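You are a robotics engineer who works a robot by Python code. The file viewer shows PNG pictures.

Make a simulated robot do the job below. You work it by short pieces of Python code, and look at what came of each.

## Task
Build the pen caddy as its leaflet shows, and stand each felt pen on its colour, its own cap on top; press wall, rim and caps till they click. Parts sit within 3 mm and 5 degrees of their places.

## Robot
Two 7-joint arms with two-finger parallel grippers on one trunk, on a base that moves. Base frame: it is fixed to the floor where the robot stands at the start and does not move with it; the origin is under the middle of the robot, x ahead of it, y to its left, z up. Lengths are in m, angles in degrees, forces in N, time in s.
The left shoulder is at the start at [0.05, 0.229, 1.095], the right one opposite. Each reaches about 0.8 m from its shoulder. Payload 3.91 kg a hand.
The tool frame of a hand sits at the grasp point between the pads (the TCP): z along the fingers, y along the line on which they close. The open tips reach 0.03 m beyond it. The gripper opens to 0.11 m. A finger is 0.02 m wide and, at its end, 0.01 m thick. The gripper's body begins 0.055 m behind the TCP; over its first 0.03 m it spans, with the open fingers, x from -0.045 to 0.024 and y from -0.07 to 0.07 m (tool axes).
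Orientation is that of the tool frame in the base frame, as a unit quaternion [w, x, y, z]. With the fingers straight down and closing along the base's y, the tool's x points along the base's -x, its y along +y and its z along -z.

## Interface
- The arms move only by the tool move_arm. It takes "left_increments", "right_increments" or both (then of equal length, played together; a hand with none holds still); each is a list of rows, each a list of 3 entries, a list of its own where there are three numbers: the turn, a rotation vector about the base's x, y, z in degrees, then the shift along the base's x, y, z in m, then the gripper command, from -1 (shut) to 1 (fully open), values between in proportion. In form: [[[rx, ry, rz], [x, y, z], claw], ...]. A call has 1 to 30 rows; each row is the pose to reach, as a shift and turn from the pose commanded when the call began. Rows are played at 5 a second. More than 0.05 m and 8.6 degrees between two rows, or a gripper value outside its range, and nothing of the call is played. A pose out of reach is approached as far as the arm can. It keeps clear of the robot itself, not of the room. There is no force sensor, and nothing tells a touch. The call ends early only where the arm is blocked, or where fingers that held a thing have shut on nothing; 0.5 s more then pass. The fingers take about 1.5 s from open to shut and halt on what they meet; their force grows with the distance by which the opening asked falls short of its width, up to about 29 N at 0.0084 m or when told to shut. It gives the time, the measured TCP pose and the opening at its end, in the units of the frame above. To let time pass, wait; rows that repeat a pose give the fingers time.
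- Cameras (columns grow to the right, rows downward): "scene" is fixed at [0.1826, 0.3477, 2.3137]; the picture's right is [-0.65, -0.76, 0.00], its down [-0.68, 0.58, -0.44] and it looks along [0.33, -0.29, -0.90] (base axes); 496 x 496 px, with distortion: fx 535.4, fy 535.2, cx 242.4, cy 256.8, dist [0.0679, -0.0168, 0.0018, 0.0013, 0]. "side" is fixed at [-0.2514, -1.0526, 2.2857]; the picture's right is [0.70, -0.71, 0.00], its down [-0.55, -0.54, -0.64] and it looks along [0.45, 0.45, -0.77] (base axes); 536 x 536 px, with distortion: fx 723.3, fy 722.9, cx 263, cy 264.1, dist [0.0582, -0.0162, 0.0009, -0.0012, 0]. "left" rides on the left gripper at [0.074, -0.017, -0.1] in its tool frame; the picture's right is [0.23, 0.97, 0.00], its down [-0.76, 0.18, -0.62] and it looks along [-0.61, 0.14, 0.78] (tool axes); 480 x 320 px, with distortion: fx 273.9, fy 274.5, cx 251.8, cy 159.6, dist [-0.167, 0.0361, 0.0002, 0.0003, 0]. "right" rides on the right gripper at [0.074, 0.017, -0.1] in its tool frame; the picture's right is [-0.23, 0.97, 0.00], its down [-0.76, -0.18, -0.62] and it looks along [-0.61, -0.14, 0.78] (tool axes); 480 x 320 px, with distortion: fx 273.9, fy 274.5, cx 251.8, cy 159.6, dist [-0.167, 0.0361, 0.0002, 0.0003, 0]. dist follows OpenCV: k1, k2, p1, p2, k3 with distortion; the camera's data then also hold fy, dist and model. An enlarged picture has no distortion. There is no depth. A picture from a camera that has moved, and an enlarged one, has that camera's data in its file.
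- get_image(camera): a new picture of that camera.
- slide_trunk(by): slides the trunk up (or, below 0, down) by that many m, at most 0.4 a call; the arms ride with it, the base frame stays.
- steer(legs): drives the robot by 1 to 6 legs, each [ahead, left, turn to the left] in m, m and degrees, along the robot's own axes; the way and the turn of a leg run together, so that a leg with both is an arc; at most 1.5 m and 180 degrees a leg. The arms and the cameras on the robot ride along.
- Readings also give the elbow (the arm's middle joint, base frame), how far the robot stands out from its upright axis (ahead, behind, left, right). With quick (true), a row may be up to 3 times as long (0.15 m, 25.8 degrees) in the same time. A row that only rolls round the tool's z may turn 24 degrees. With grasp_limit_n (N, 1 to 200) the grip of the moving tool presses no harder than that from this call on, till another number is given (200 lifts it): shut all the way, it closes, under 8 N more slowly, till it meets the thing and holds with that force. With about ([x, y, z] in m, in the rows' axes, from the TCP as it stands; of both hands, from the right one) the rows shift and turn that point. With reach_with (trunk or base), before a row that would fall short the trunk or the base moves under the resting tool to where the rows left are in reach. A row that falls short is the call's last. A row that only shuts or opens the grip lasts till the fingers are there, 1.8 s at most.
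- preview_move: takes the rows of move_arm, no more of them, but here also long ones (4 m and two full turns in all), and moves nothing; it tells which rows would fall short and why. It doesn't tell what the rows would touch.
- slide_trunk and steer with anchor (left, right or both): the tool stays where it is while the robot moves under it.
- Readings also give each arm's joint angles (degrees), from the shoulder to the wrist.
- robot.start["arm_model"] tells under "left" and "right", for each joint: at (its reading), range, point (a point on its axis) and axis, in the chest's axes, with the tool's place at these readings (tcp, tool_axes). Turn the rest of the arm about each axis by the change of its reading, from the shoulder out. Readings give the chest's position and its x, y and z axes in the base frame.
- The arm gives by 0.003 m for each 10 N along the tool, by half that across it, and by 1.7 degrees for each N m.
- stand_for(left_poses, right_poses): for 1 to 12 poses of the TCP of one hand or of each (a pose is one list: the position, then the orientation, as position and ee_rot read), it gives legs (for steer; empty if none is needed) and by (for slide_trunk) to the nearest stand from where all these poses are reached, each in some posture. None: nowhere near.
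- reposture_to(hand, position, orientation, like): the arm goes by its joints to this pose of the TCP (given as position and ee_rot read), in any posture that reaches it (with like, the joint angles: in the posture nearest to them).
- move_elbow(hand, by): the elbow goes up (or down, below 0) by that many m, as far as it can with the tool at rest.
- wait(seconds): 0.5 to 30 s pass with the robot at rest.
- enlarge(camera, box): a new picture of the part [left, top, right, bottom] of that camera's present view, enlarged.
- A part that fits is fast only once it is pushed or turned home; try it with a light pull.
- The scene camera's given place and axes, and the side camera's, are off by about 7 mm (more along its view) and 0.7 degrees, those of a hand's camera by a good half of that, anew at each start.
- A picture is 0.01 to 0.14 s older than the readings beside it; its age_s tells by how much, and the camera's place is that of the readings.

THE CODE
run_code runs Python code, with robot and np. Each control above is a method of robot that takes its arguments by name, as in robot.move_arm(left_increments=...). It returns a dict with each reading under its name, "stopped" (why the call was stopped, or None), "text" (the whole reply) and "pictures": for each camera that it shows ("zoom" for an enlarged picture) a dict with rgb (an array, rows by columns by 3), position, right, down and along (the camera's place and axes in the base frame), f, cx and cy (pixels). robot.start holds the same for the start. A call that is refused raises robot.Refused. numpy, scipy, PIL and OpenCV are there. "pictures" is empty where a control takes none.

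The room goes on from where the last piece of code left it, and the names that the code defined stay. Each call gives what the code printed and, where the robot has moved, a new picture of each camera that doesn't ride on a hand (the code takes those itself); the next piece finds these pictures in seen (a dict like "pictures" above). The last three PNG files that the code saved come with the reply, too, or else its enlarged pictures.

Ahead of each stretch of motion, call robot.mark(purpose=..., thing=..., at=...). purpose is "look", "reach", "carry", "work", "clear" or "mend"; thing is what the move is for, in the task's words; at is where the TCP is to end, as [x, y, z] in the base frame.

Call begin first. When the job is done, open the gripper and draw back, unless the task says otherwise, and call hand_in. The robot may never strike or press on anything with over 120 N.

Request:
begin()

```text
The code runs in /workdir/runs/start0.
time: 0.0
left_position: [0.3986, 0.3179, 1.0231]
left_ee_rot: [0.0, -0.001, 1.0, 0.0]
left_gripper_width: 0.1099
left_joint angles: [92.6, 66.8, -70.6, 110.8, -80.9, 109.9, -134.1]
left_elbow: [0.19, 0.5069, 1.111]
right_position: [0.2939, -0.4324, 1.0191]
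right_ee_rot: [0.0, 0.0, 1.0, 0.001]
right_gripper_width: 0.1102
right_joint angles: [44.9, 104.3, -28.9, 120.6, -72.5, 99.1, -156.6]
right_elbow: [0.0147, -0.5341, 1.155]
trunk travel left (down, up): [-0.315, 0.188]
robot x, y, heading: [0.0022, 0.0008, -0.2]
stands out: [0.447, 0.295, 0.574, 0.598]
chest position: [-0.0013, -0.0005, 1.0954]
chest axes: [[1.0, 0.0, 0.0], [0.0, 1.0, 0.0], [0.0, 0.0, 1.0]]
at 0 s; pictures: scene, side
```

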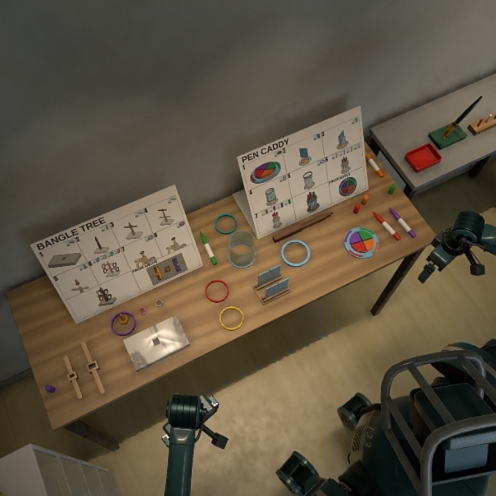

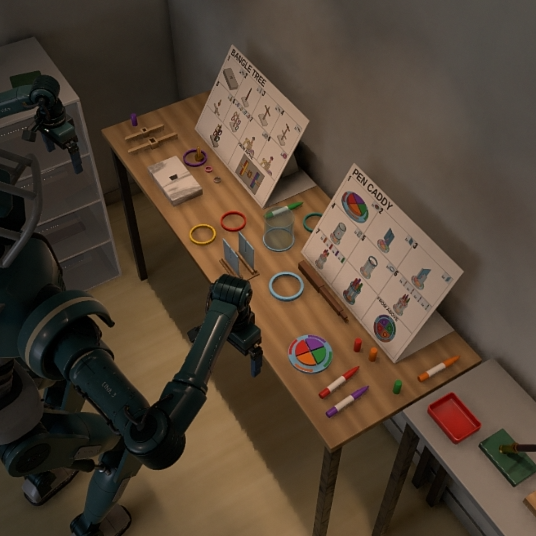

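```python
from PIL import Image
import cv2
def save(p,name,scale=1):
    a=p['rgb'] if isinstance(p,dict) else p
    im=Image.fromarray(np.asarray(a).astype('uint8'))
    if scale!=1: im=im.resize((int(im.width*scale),int(im.height*scale)),Image.LANCZOS)
    im.save(name)
r=robot.enlarge(camera='scene',box=[230,100,380,250]); z=r['pictures']['zoom']; print(z['rgb'].shape,{k:v for k,v in z.items() if k!='rgb'})
save(z,'a.png')
r=robot.enlarge(camera='side',box=[290,155,480,370]); z=r['pictures']['zoom']; print(z['rgb'].shape)
save(z,'b.png')
print(robot.start.keys()); print(robot.start['arm_model'])
```

```text
(496, 496, 3) {'position': array([0.1826, 0.3477, 2.3137]), 'right': array([-0.6504, -0.7596,  0.    ]), 'down': array([-0.6818,  0.5839, -0.4408]), 'along': array([ 0.3348, -0.2867, -0.8976]), 'f': 1777.3, 'cx': 41.3, 'cy': 518.5, 'age_s': 0.019}
(536, 536, 3)
dict_keys(['stopped', 'text', 'time', 'left_position', 'left_ee_rot', 'left_gripper_width', 'left_joint angles', 'left_elbow', 'right_position', 'right_ee_rot', 'right_gripper_width', 'right_joint angles', 'right_elbow', 'trunk travel left (down, up)', 'robot x, y, heading', 'stands out', 'chest position', 'chest axes', 'pictures', 'arm_model'])
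{'left': {'at': [92.55, 66.76, -70.58, 110.83, -80.9, 109.86, -134.09], 'range': [[-66.0, 170.0], [-23.0, 147.0], [-147.0, 147.0], [2.0, 144.0], [-164.0, 164.0], [-115.0, 115.0], [-172.0, 172.0]], 'point': [[0.05, 0.1646, 0.0], [0.05, 0.229, 0.0], [0.0867, 0.3145, 0.0016], [0.1892, 0.5064, 0.0129], [0.2655, 0.4562, 0.0485], [0.3992, 0.3185, 0.1179], [0.3992, 0.3185, 0.0629]], 'axis': [[0.0, -1.0, 0.0], [-0.0445, 0.0, 0.999], [-0.3942, -0.9189, -0.0176], [0.3472, -0.1312, -0.9286], [-0.6551, 0.6746, -0.3402], [0.7175, 0.6965, -0.0004], [0.0, 0.0006, 1.0]], 'slides': [False, False, False, False, False, False, False], 'tcp': [0.3992, 0.3184, -0.0721], 'tool_axes': [[-1.0, -0.0011, 0.0], [-0.0011, 1.0, -0.0006], [0.0, -0.0006, -1.0]]}, 'right': {'at': [44.92, 104.26, -28.9, 120.65, -72.54, 99.08, -156.64], 'range': [[-66.0, 170.0], [-23.0, 147.0], [-147.0, 147.0], [2.0, 144.0], [-164.0, 164.0], [-115.0, 115.0], [-172.0, 172.0]], 'point': [[0.05, -0.1646, 0.0], [0.05, -0.229, 0.0], [0.0338, -0.3191, 0.0162], [0.0151, -0.5318, 0.0598], [0.1088, -0.5121, 0.0809], [0.2937, -0.4322, 0.113], [0.2937, -0.4322, 0.058]], 'axis': [[0.0, -1.0, 0.0], [-0.708, 0.0, -0.7062], [-0.174, -0.9692, 0.1744], [-0.257, 0.2157, 0.942], [0.9065, 0.3916, 0.1577], [-0.3966, 0.918, 0.0001], [-0.0002, 0.0, -1.0]], 'slides': [False, False, False, False, False, False, False], 'tcp': [0.2937, -0.4322, -0.077], 'tool_axes': [[-1.0, 0.0, 0.0002], [0.0, 1.0, 0.0], [-0.0002, 0.0, -1.0]]}}
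at 0 s; pictures: a.png, b.png
```

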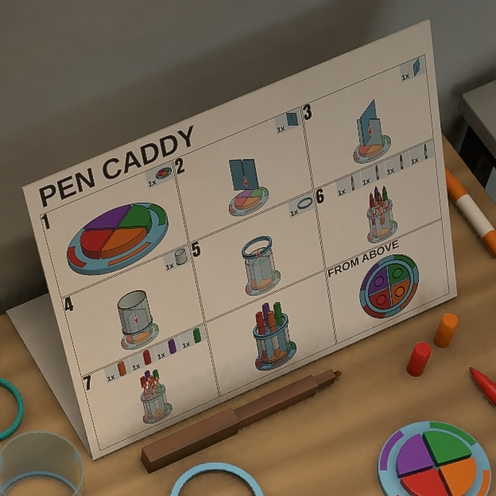

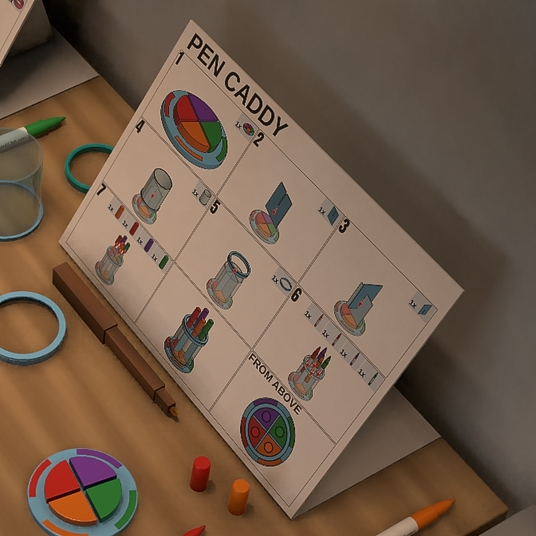

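```python
def zoom(cam,box,name=None,scale=1):
    r=robot.enlarge(camera=cam,box=[int(b) for b in box]); z=r['pictures']['zoom']
    if name: save(z,name,scale)
    return z
za=zoom('scene',[240,140,320,220],'a.png',2)
zb=zoom('scene',[285,110,365,190],'b.png',2)
zc=zoom('scene',[265,160,365,245],'c.png',2)
```

```text
at 0 s; pictures: a.png, b.png, c.png
```

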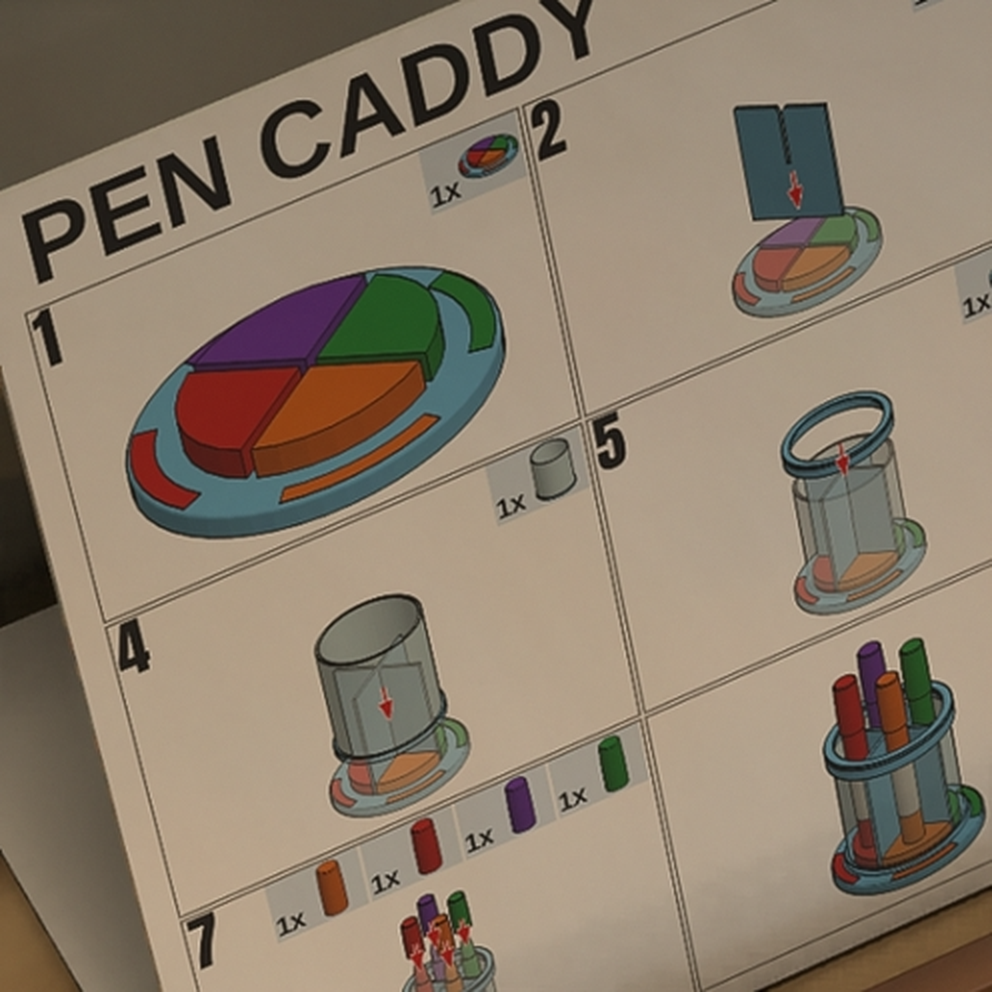

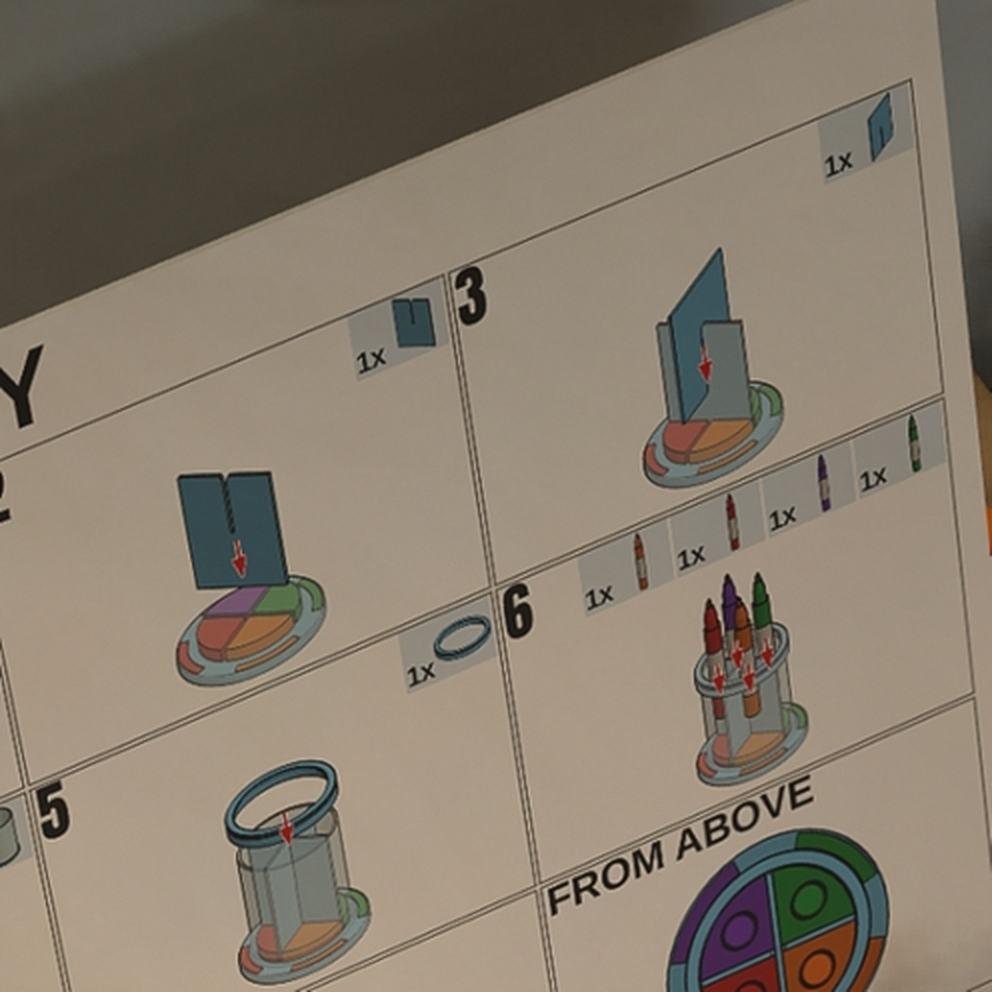

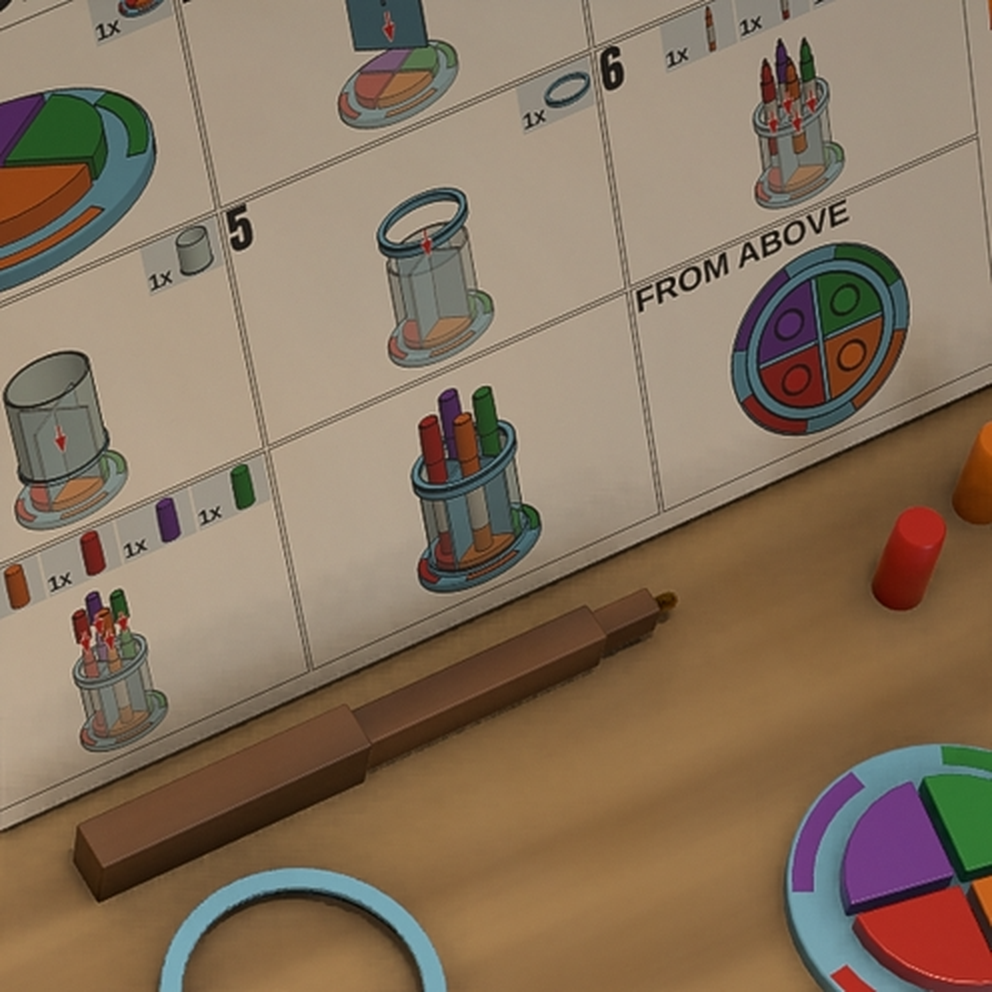

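```python
za=zoom('scene',[335,195,420,280],'a.png',2)
zb=zoom('scene',[235,232,320,317],'b.png',2)
zc=zoom('scene',[185,200,270,285],'c.png',2)
Z={'s_base':za,'s_div':zb,'s_wall':zc}
```

```text
at 0 s; pictures: a.png, b.png, c.png
```

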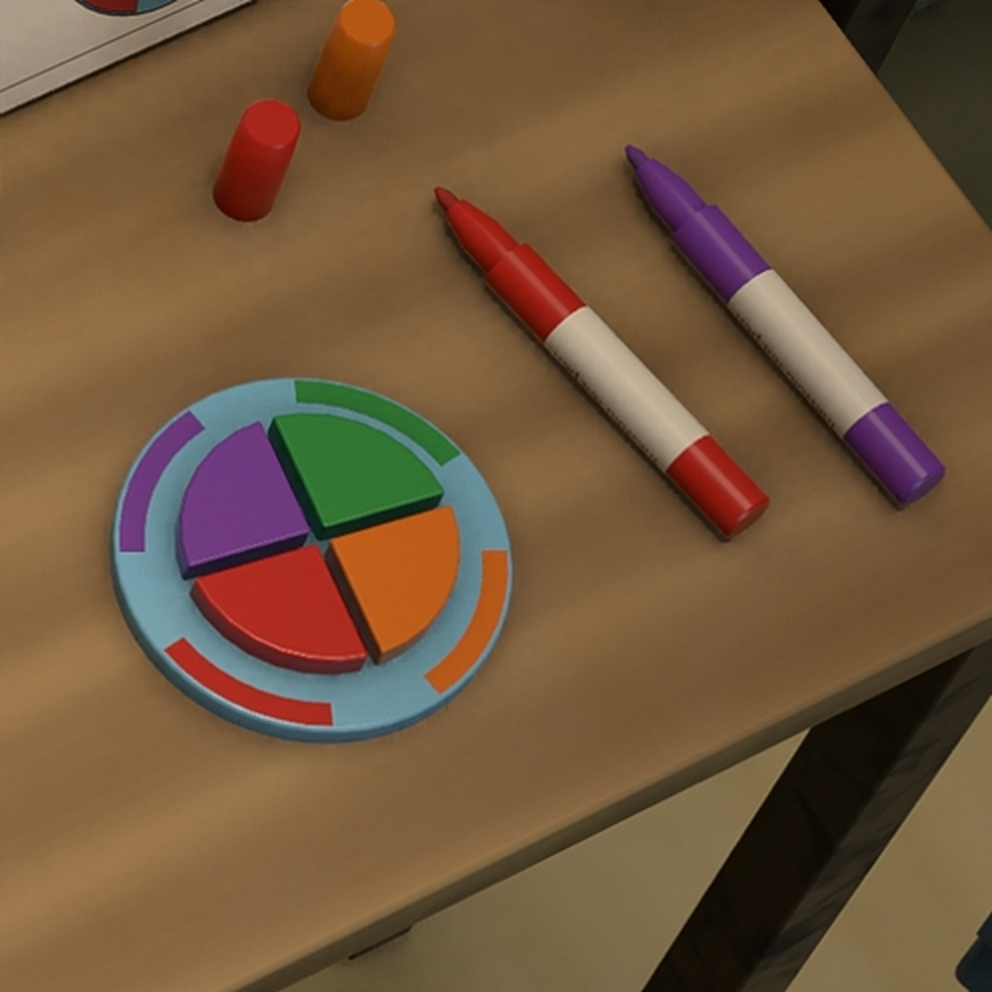

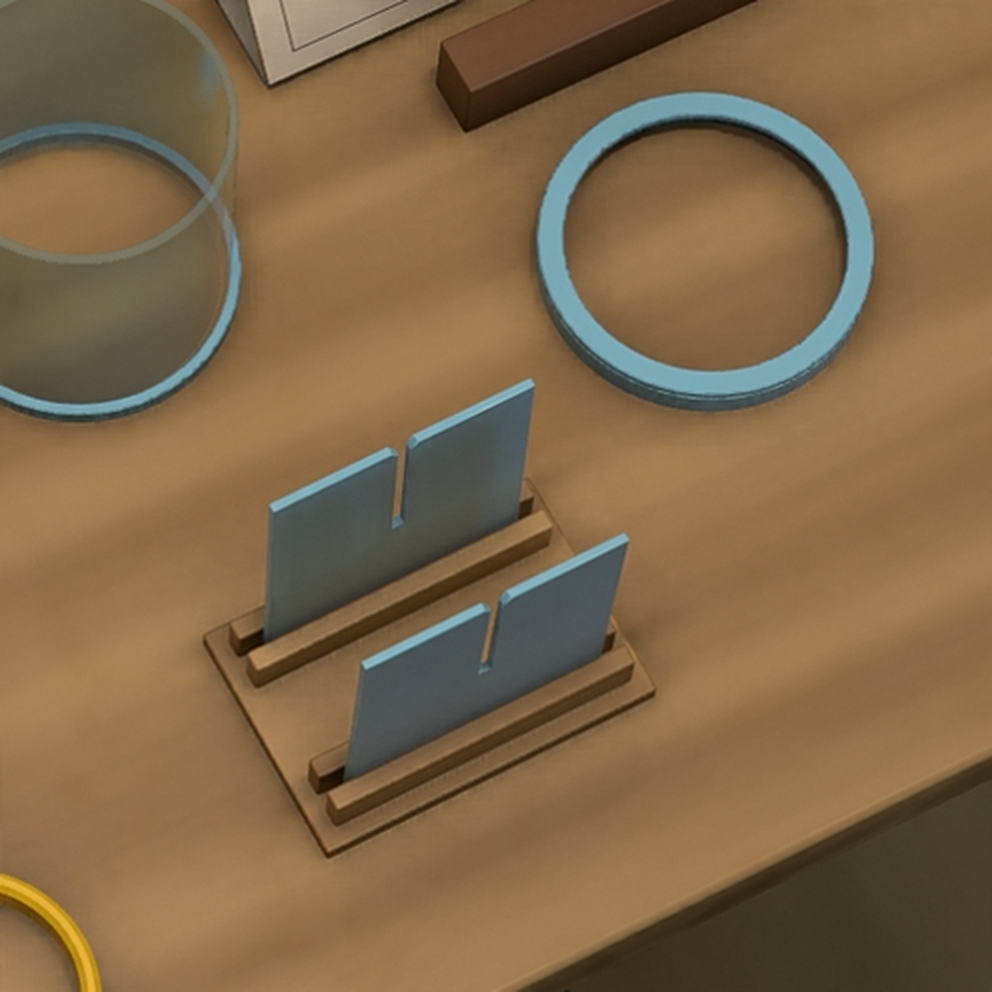

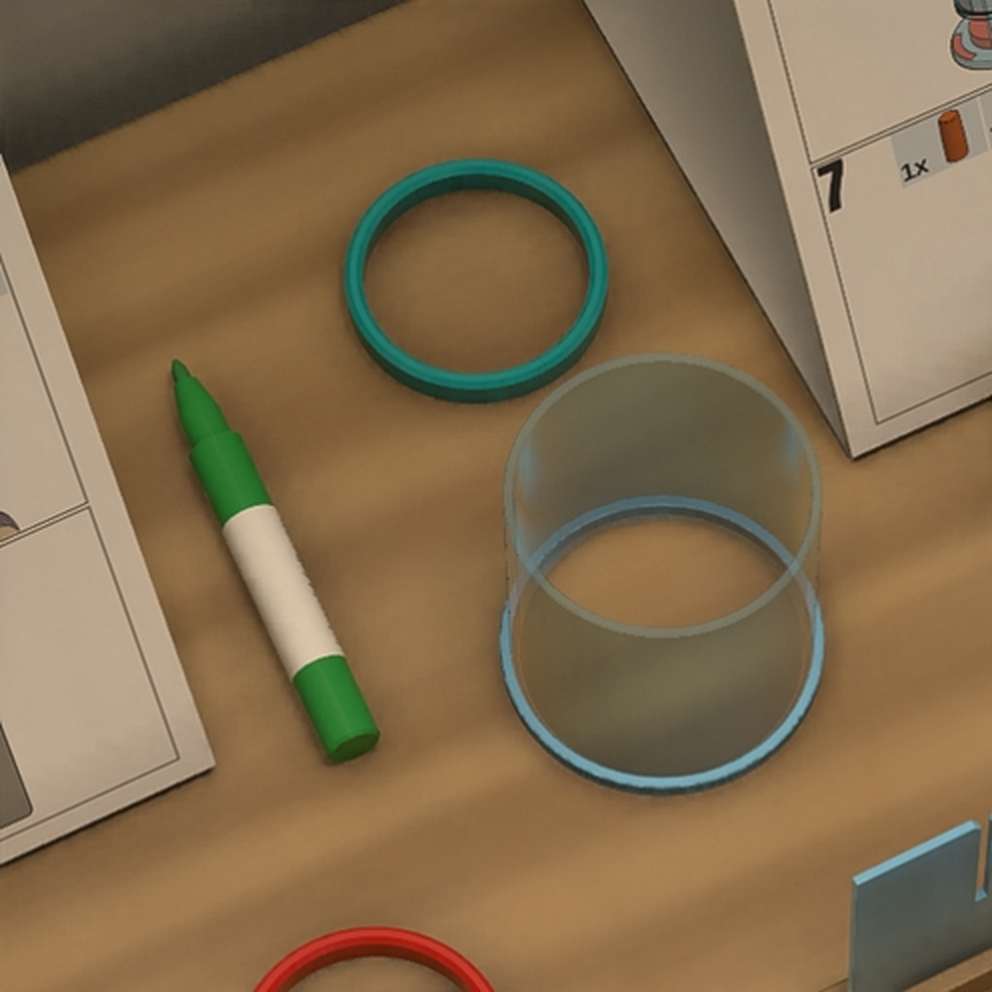

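```python
Z['d_base']=zoom('side',[280,315,370,405],'a.png',2)
Z['d_div']=zoom('side',[210,220,310,320],'b.png',2)
Z['d_wall']=zoom('side',[235,185,325,275],'c.png',2)
```

```text
at 0 s; pictures: a.png, b.png, c.png
```

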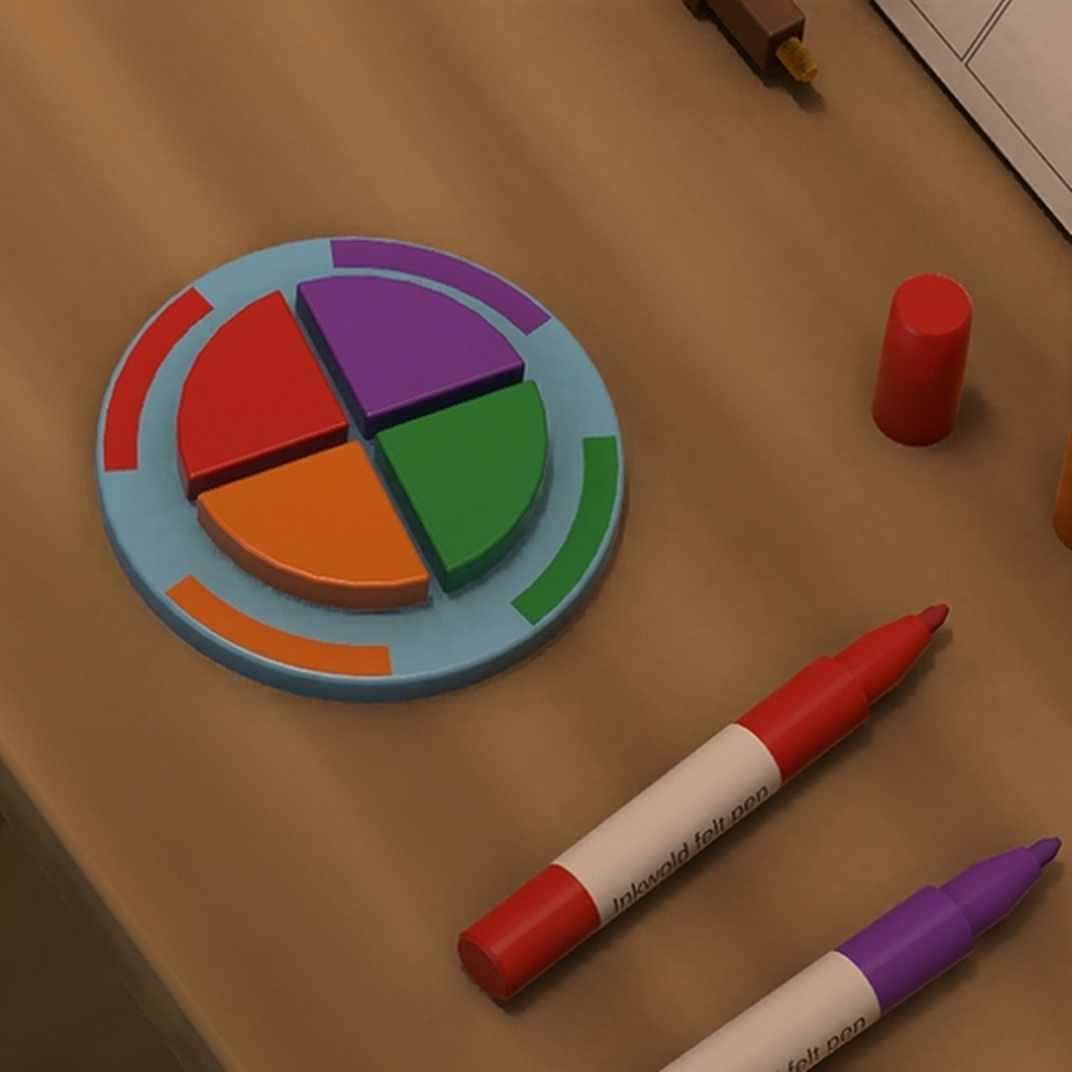

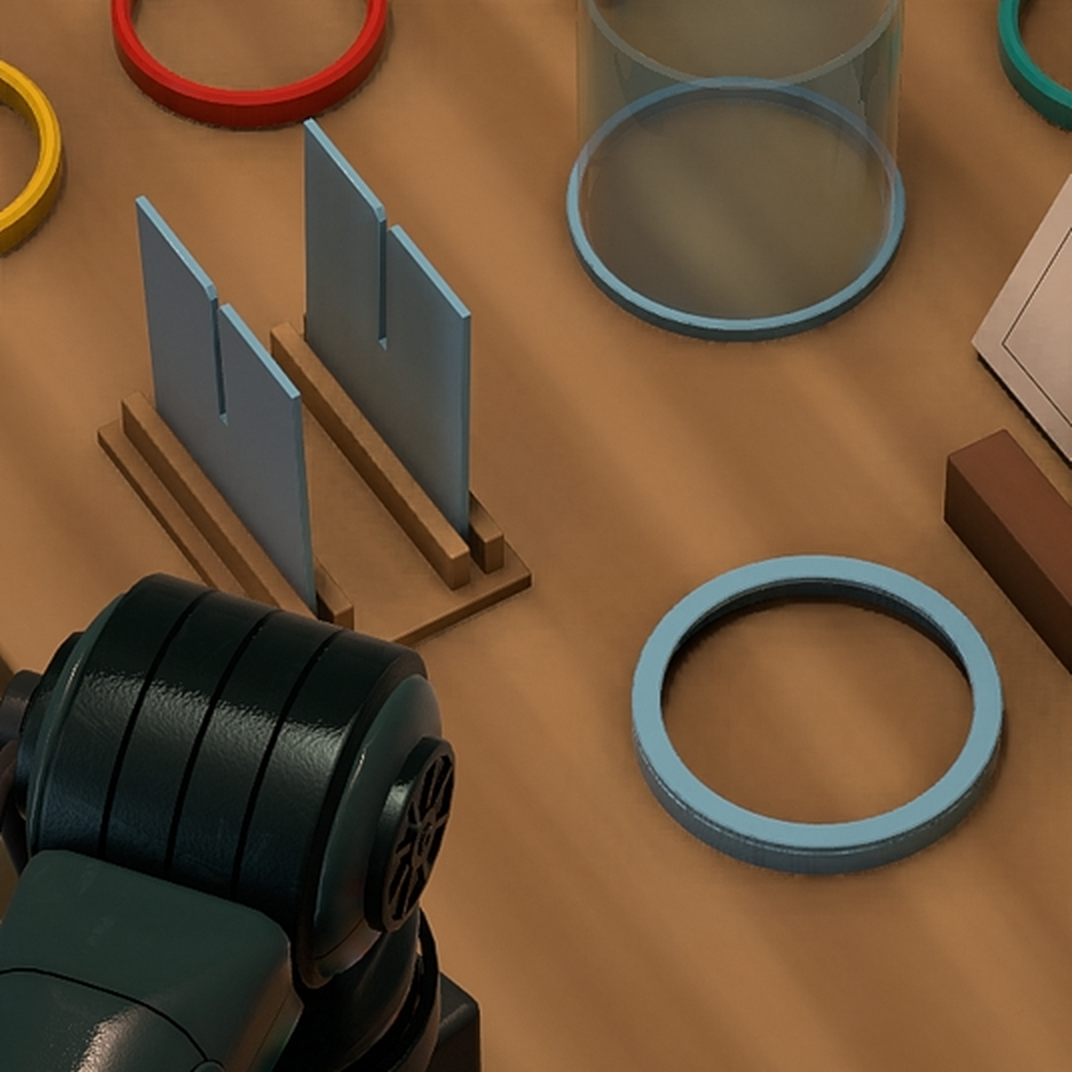

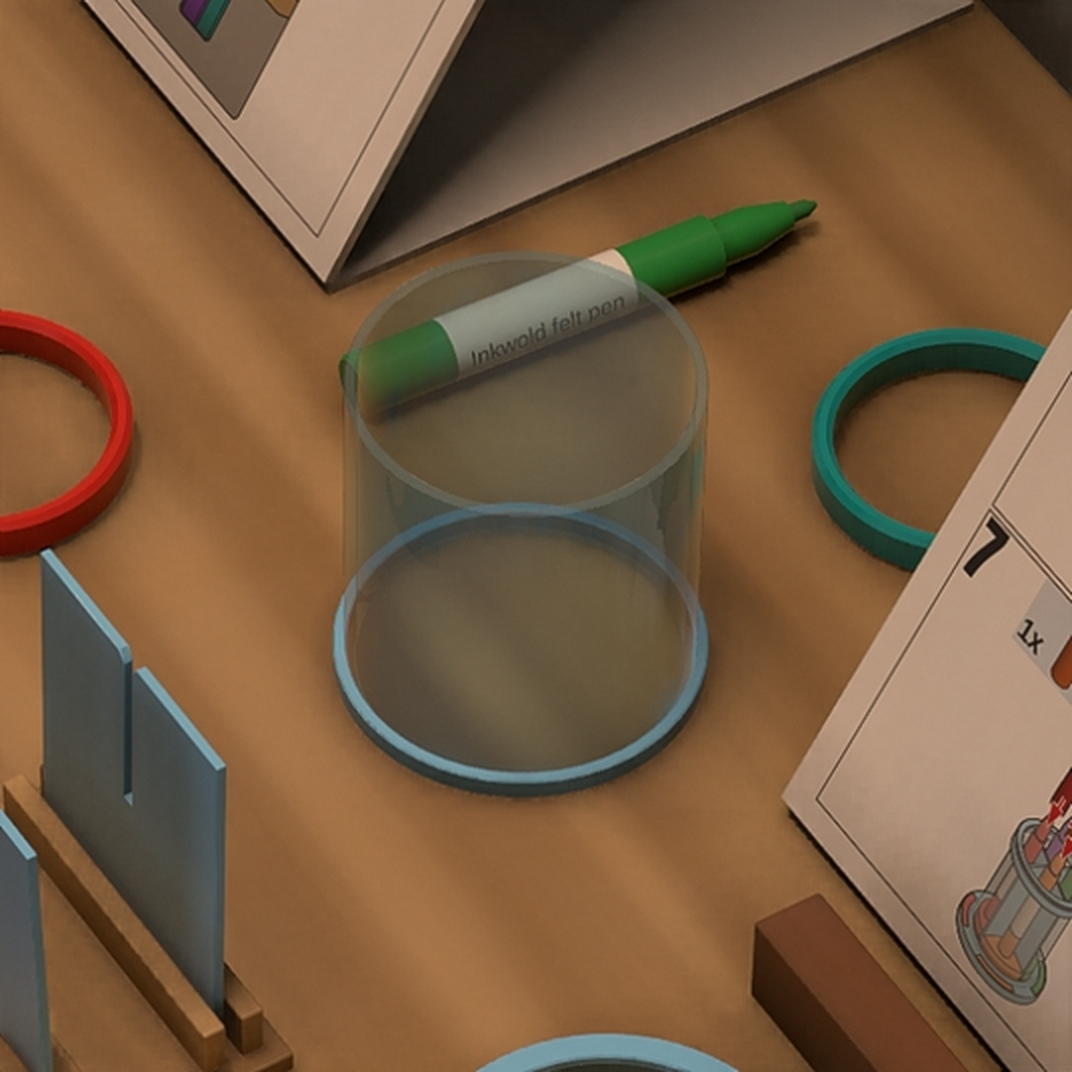

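```python
Z['s_or']=zoom('scene',[345,140,430,225],'a.png',2)
Z['d_or']=zoom('side',[380,330,470,420],'b.png',2)
Z['s_pc']=zoom('scene',[20,335,105,420],'c.png',2)
```

```text
at 0 s; pictures: a.png, b.png, c.png
```

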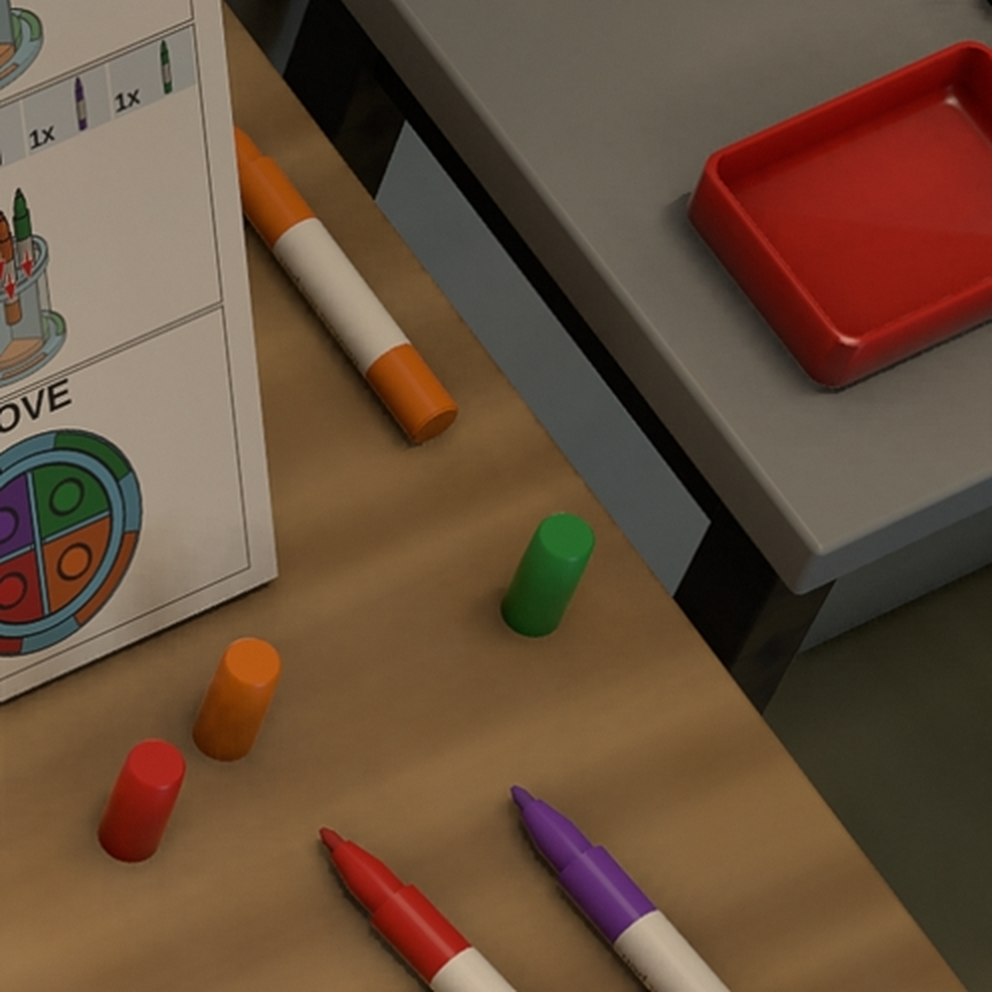

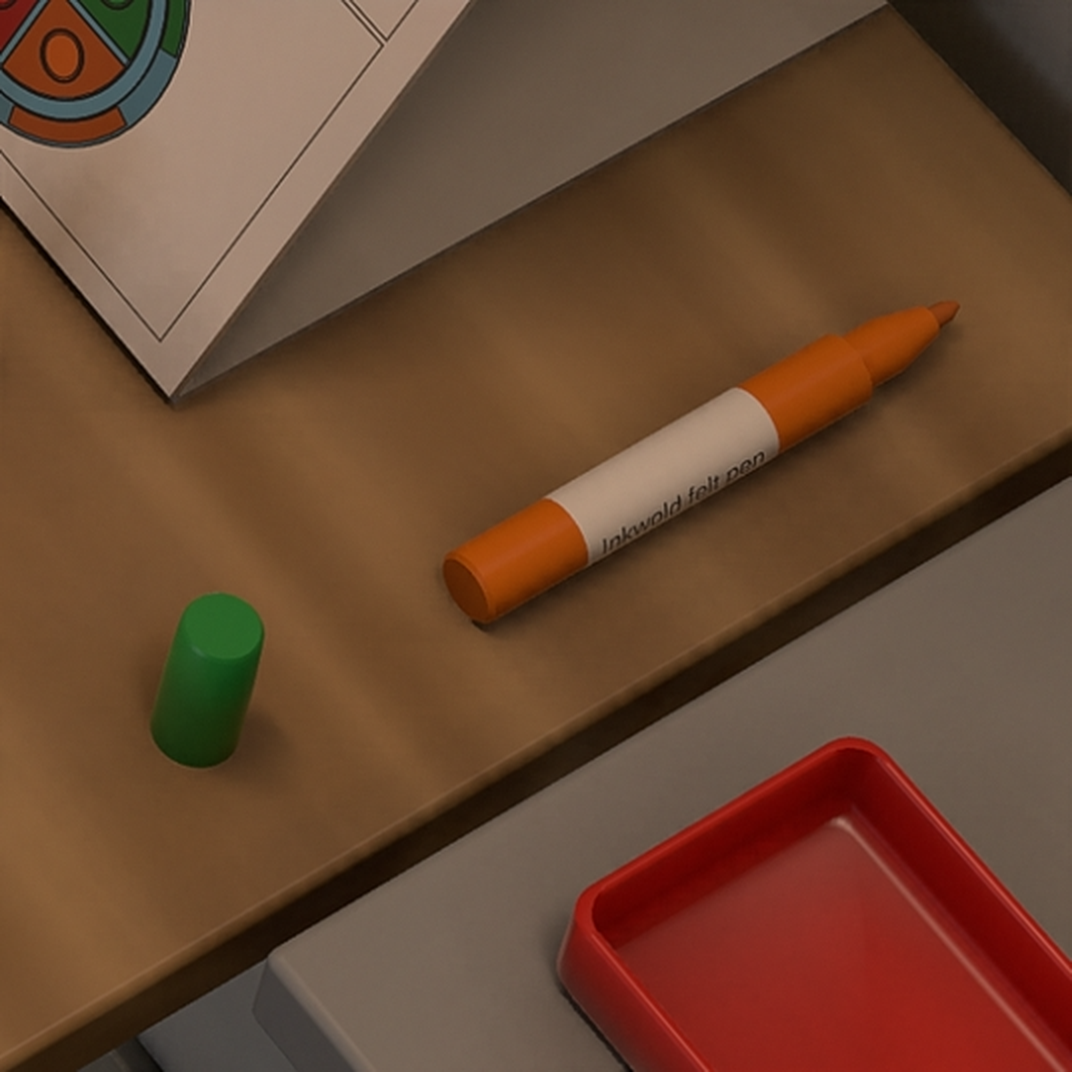

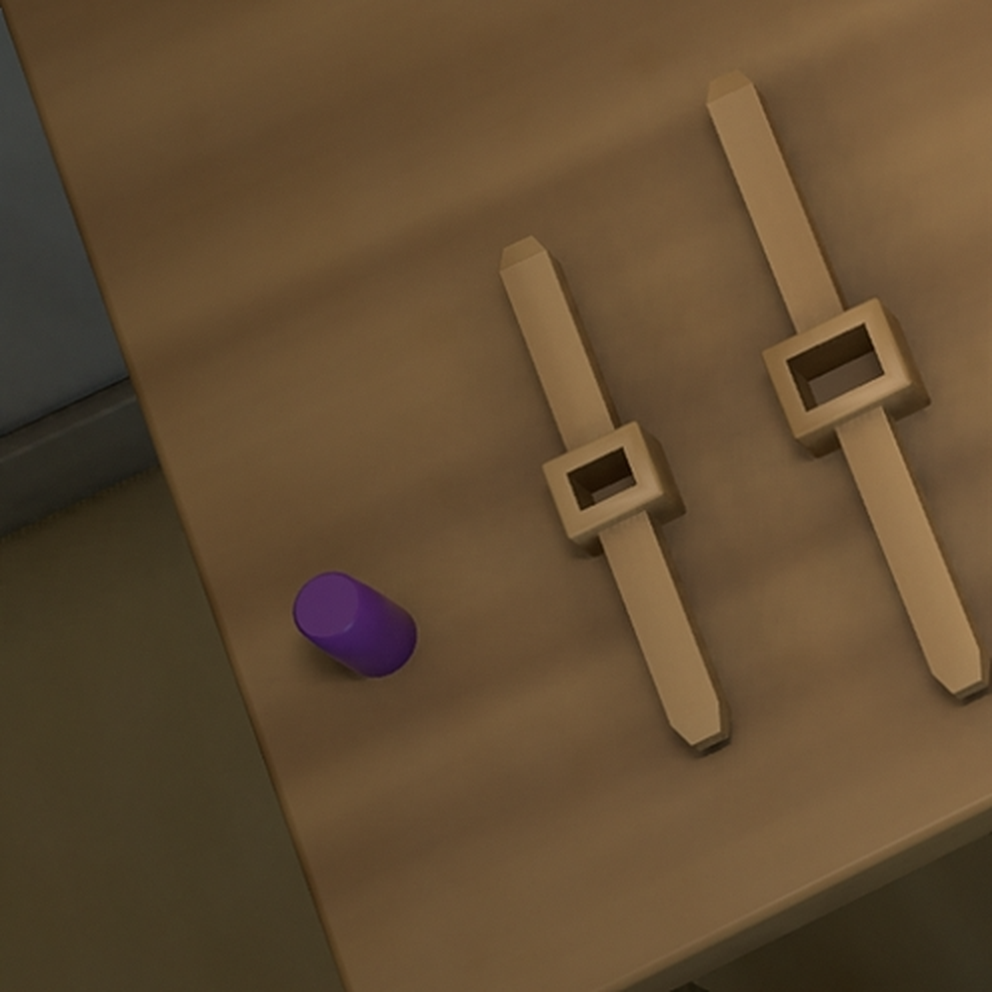

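```python
Z['d_pc']=zoom('side',[100,90,190,180],'a.png',2)
L0=robot.get_image(camera='left')['pictures']['left']; R0=robot.get_image(camera='right')['pictures']['right']
save(L0,'b.png',2); save(R0,'c.png',2)
print({k:v for k,v in L0.items() if k!='rgb'})
print({k:v for k,v in robot.start['pictures']['side'].items() if k!='rgb'})
```

```text
{'position': array([0.3255, 0.3002, 1.1239]), 'right': array([-2.290e-01,  9.734e-01, -9.000e-04]), 'down': array([0.7613, 0.1796, 0.623 ]), 'along': array([ 0.6067,  0.142 , -0.7822]), 'f': 273.9, 'cx': 251.8, 'cy': 159.6, 'fy': 274.5, 'dist': array([-0.167 ,  0.0361,  0.0002,  0.0003,  0.    ]), 'model': 'radial', 'age_s': 0.051}
{'position': array([-0.2514, -1.0526,  2.2857]), 'right': array([ 0.7021, -0.7121,  0.    ]), 'down': array([-0.5479, -0.5402, -0.6388]), 'along': array([ 0.4549,  0.4485, -0.7694]), 'f': 723.3, 'cx': 263.0, 'cy': 264.1, 'fy': 722.9, 'dist': array([ 0.0582, -0.0162,  0.0009, -0.0012,  0.    ]), 'model': 'radial', 'age_s': 0.033}
at 0 s; pictures: a.png, b.png, c.png
```

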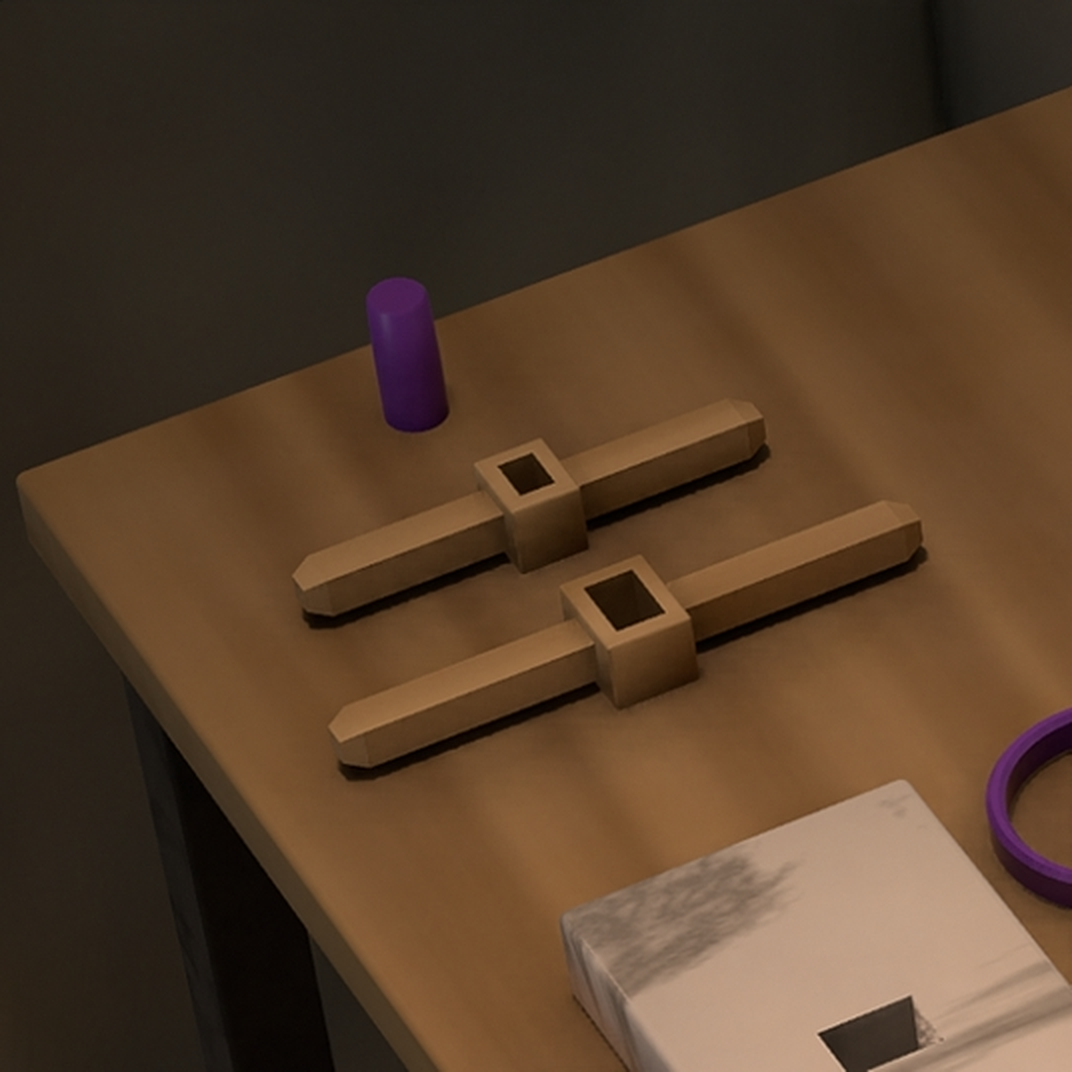

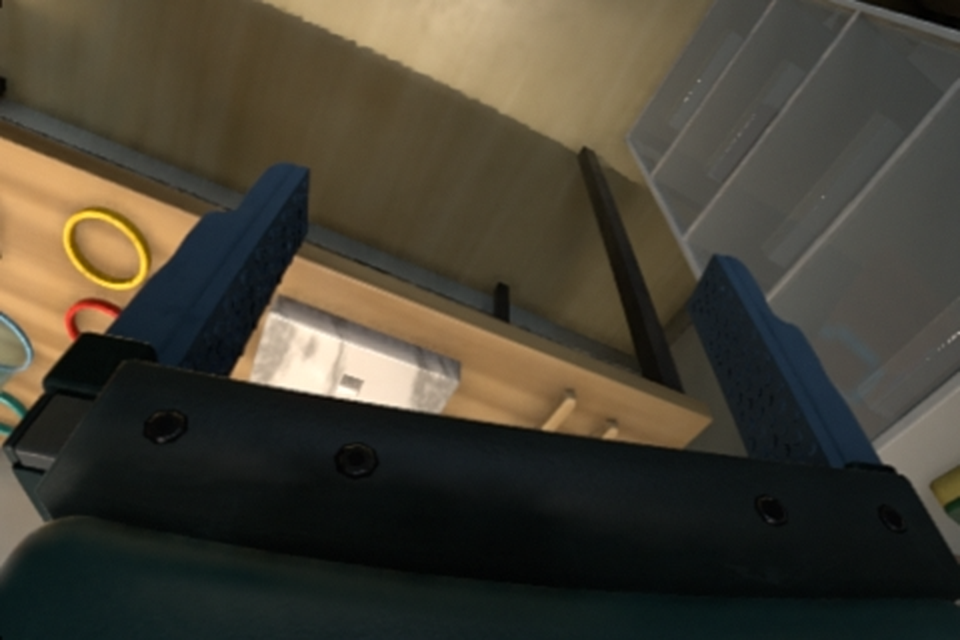

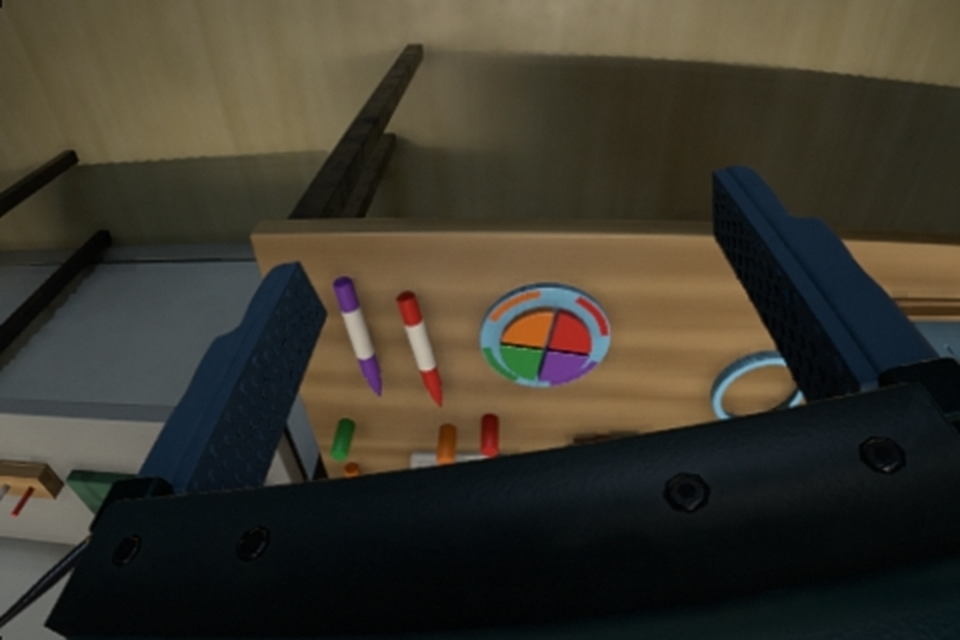

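```python
Z['r0_base']=zoom('right',[225,130,330,200],'a.png',2)
Z['r0_pens']=zoom('right',[115,125,280,235],'b.png',2)
Z['l0']=zoom('left',[115,130,250,220],'c.png',2)
print({k:v for k,v in Z['r0_base'].items() if k!='rgb'},Z['r0_base']['rgb'].shape)
print({k:v for k,v in R0.items() if k!='rgb'})
```

```text
{'position': array([ 0.2211, -0.4133,  1.1184]), 'right': array([ 2.294e-01,  9.733e-01, -6.000e-04]), 'down': array([ 0.7618, -0.1792,  0.6225]), 'along': array([ 0.6058, -0.1434, -0.7826]), 'f': 1234.5, 'cx': 121.3, 'cy': 135.1, 'age_s': 0.038} (320, 480, 3)
{'position': array([ 0.2211, -0.4133,  1.1184]), 'right': array([ 2.294e-01,  9.733e-01, -6.000e-04]), 'down': array([ 0.7618, -0.1792,  0.6225]), 'along': array([ 0.6058, -0.1434, -0.7826]), 'f': 273.9, 'cx': 251.8, 'cy': 159.6, 'fy': 274.5, 'dist': array([-0.167 ,  0.0361,  0.0002,  0.0003,  0.    ]), 'model': 'radial', 'age_s': 0.038}
at 0 s; pictures: a.png, b.png, c.png
```

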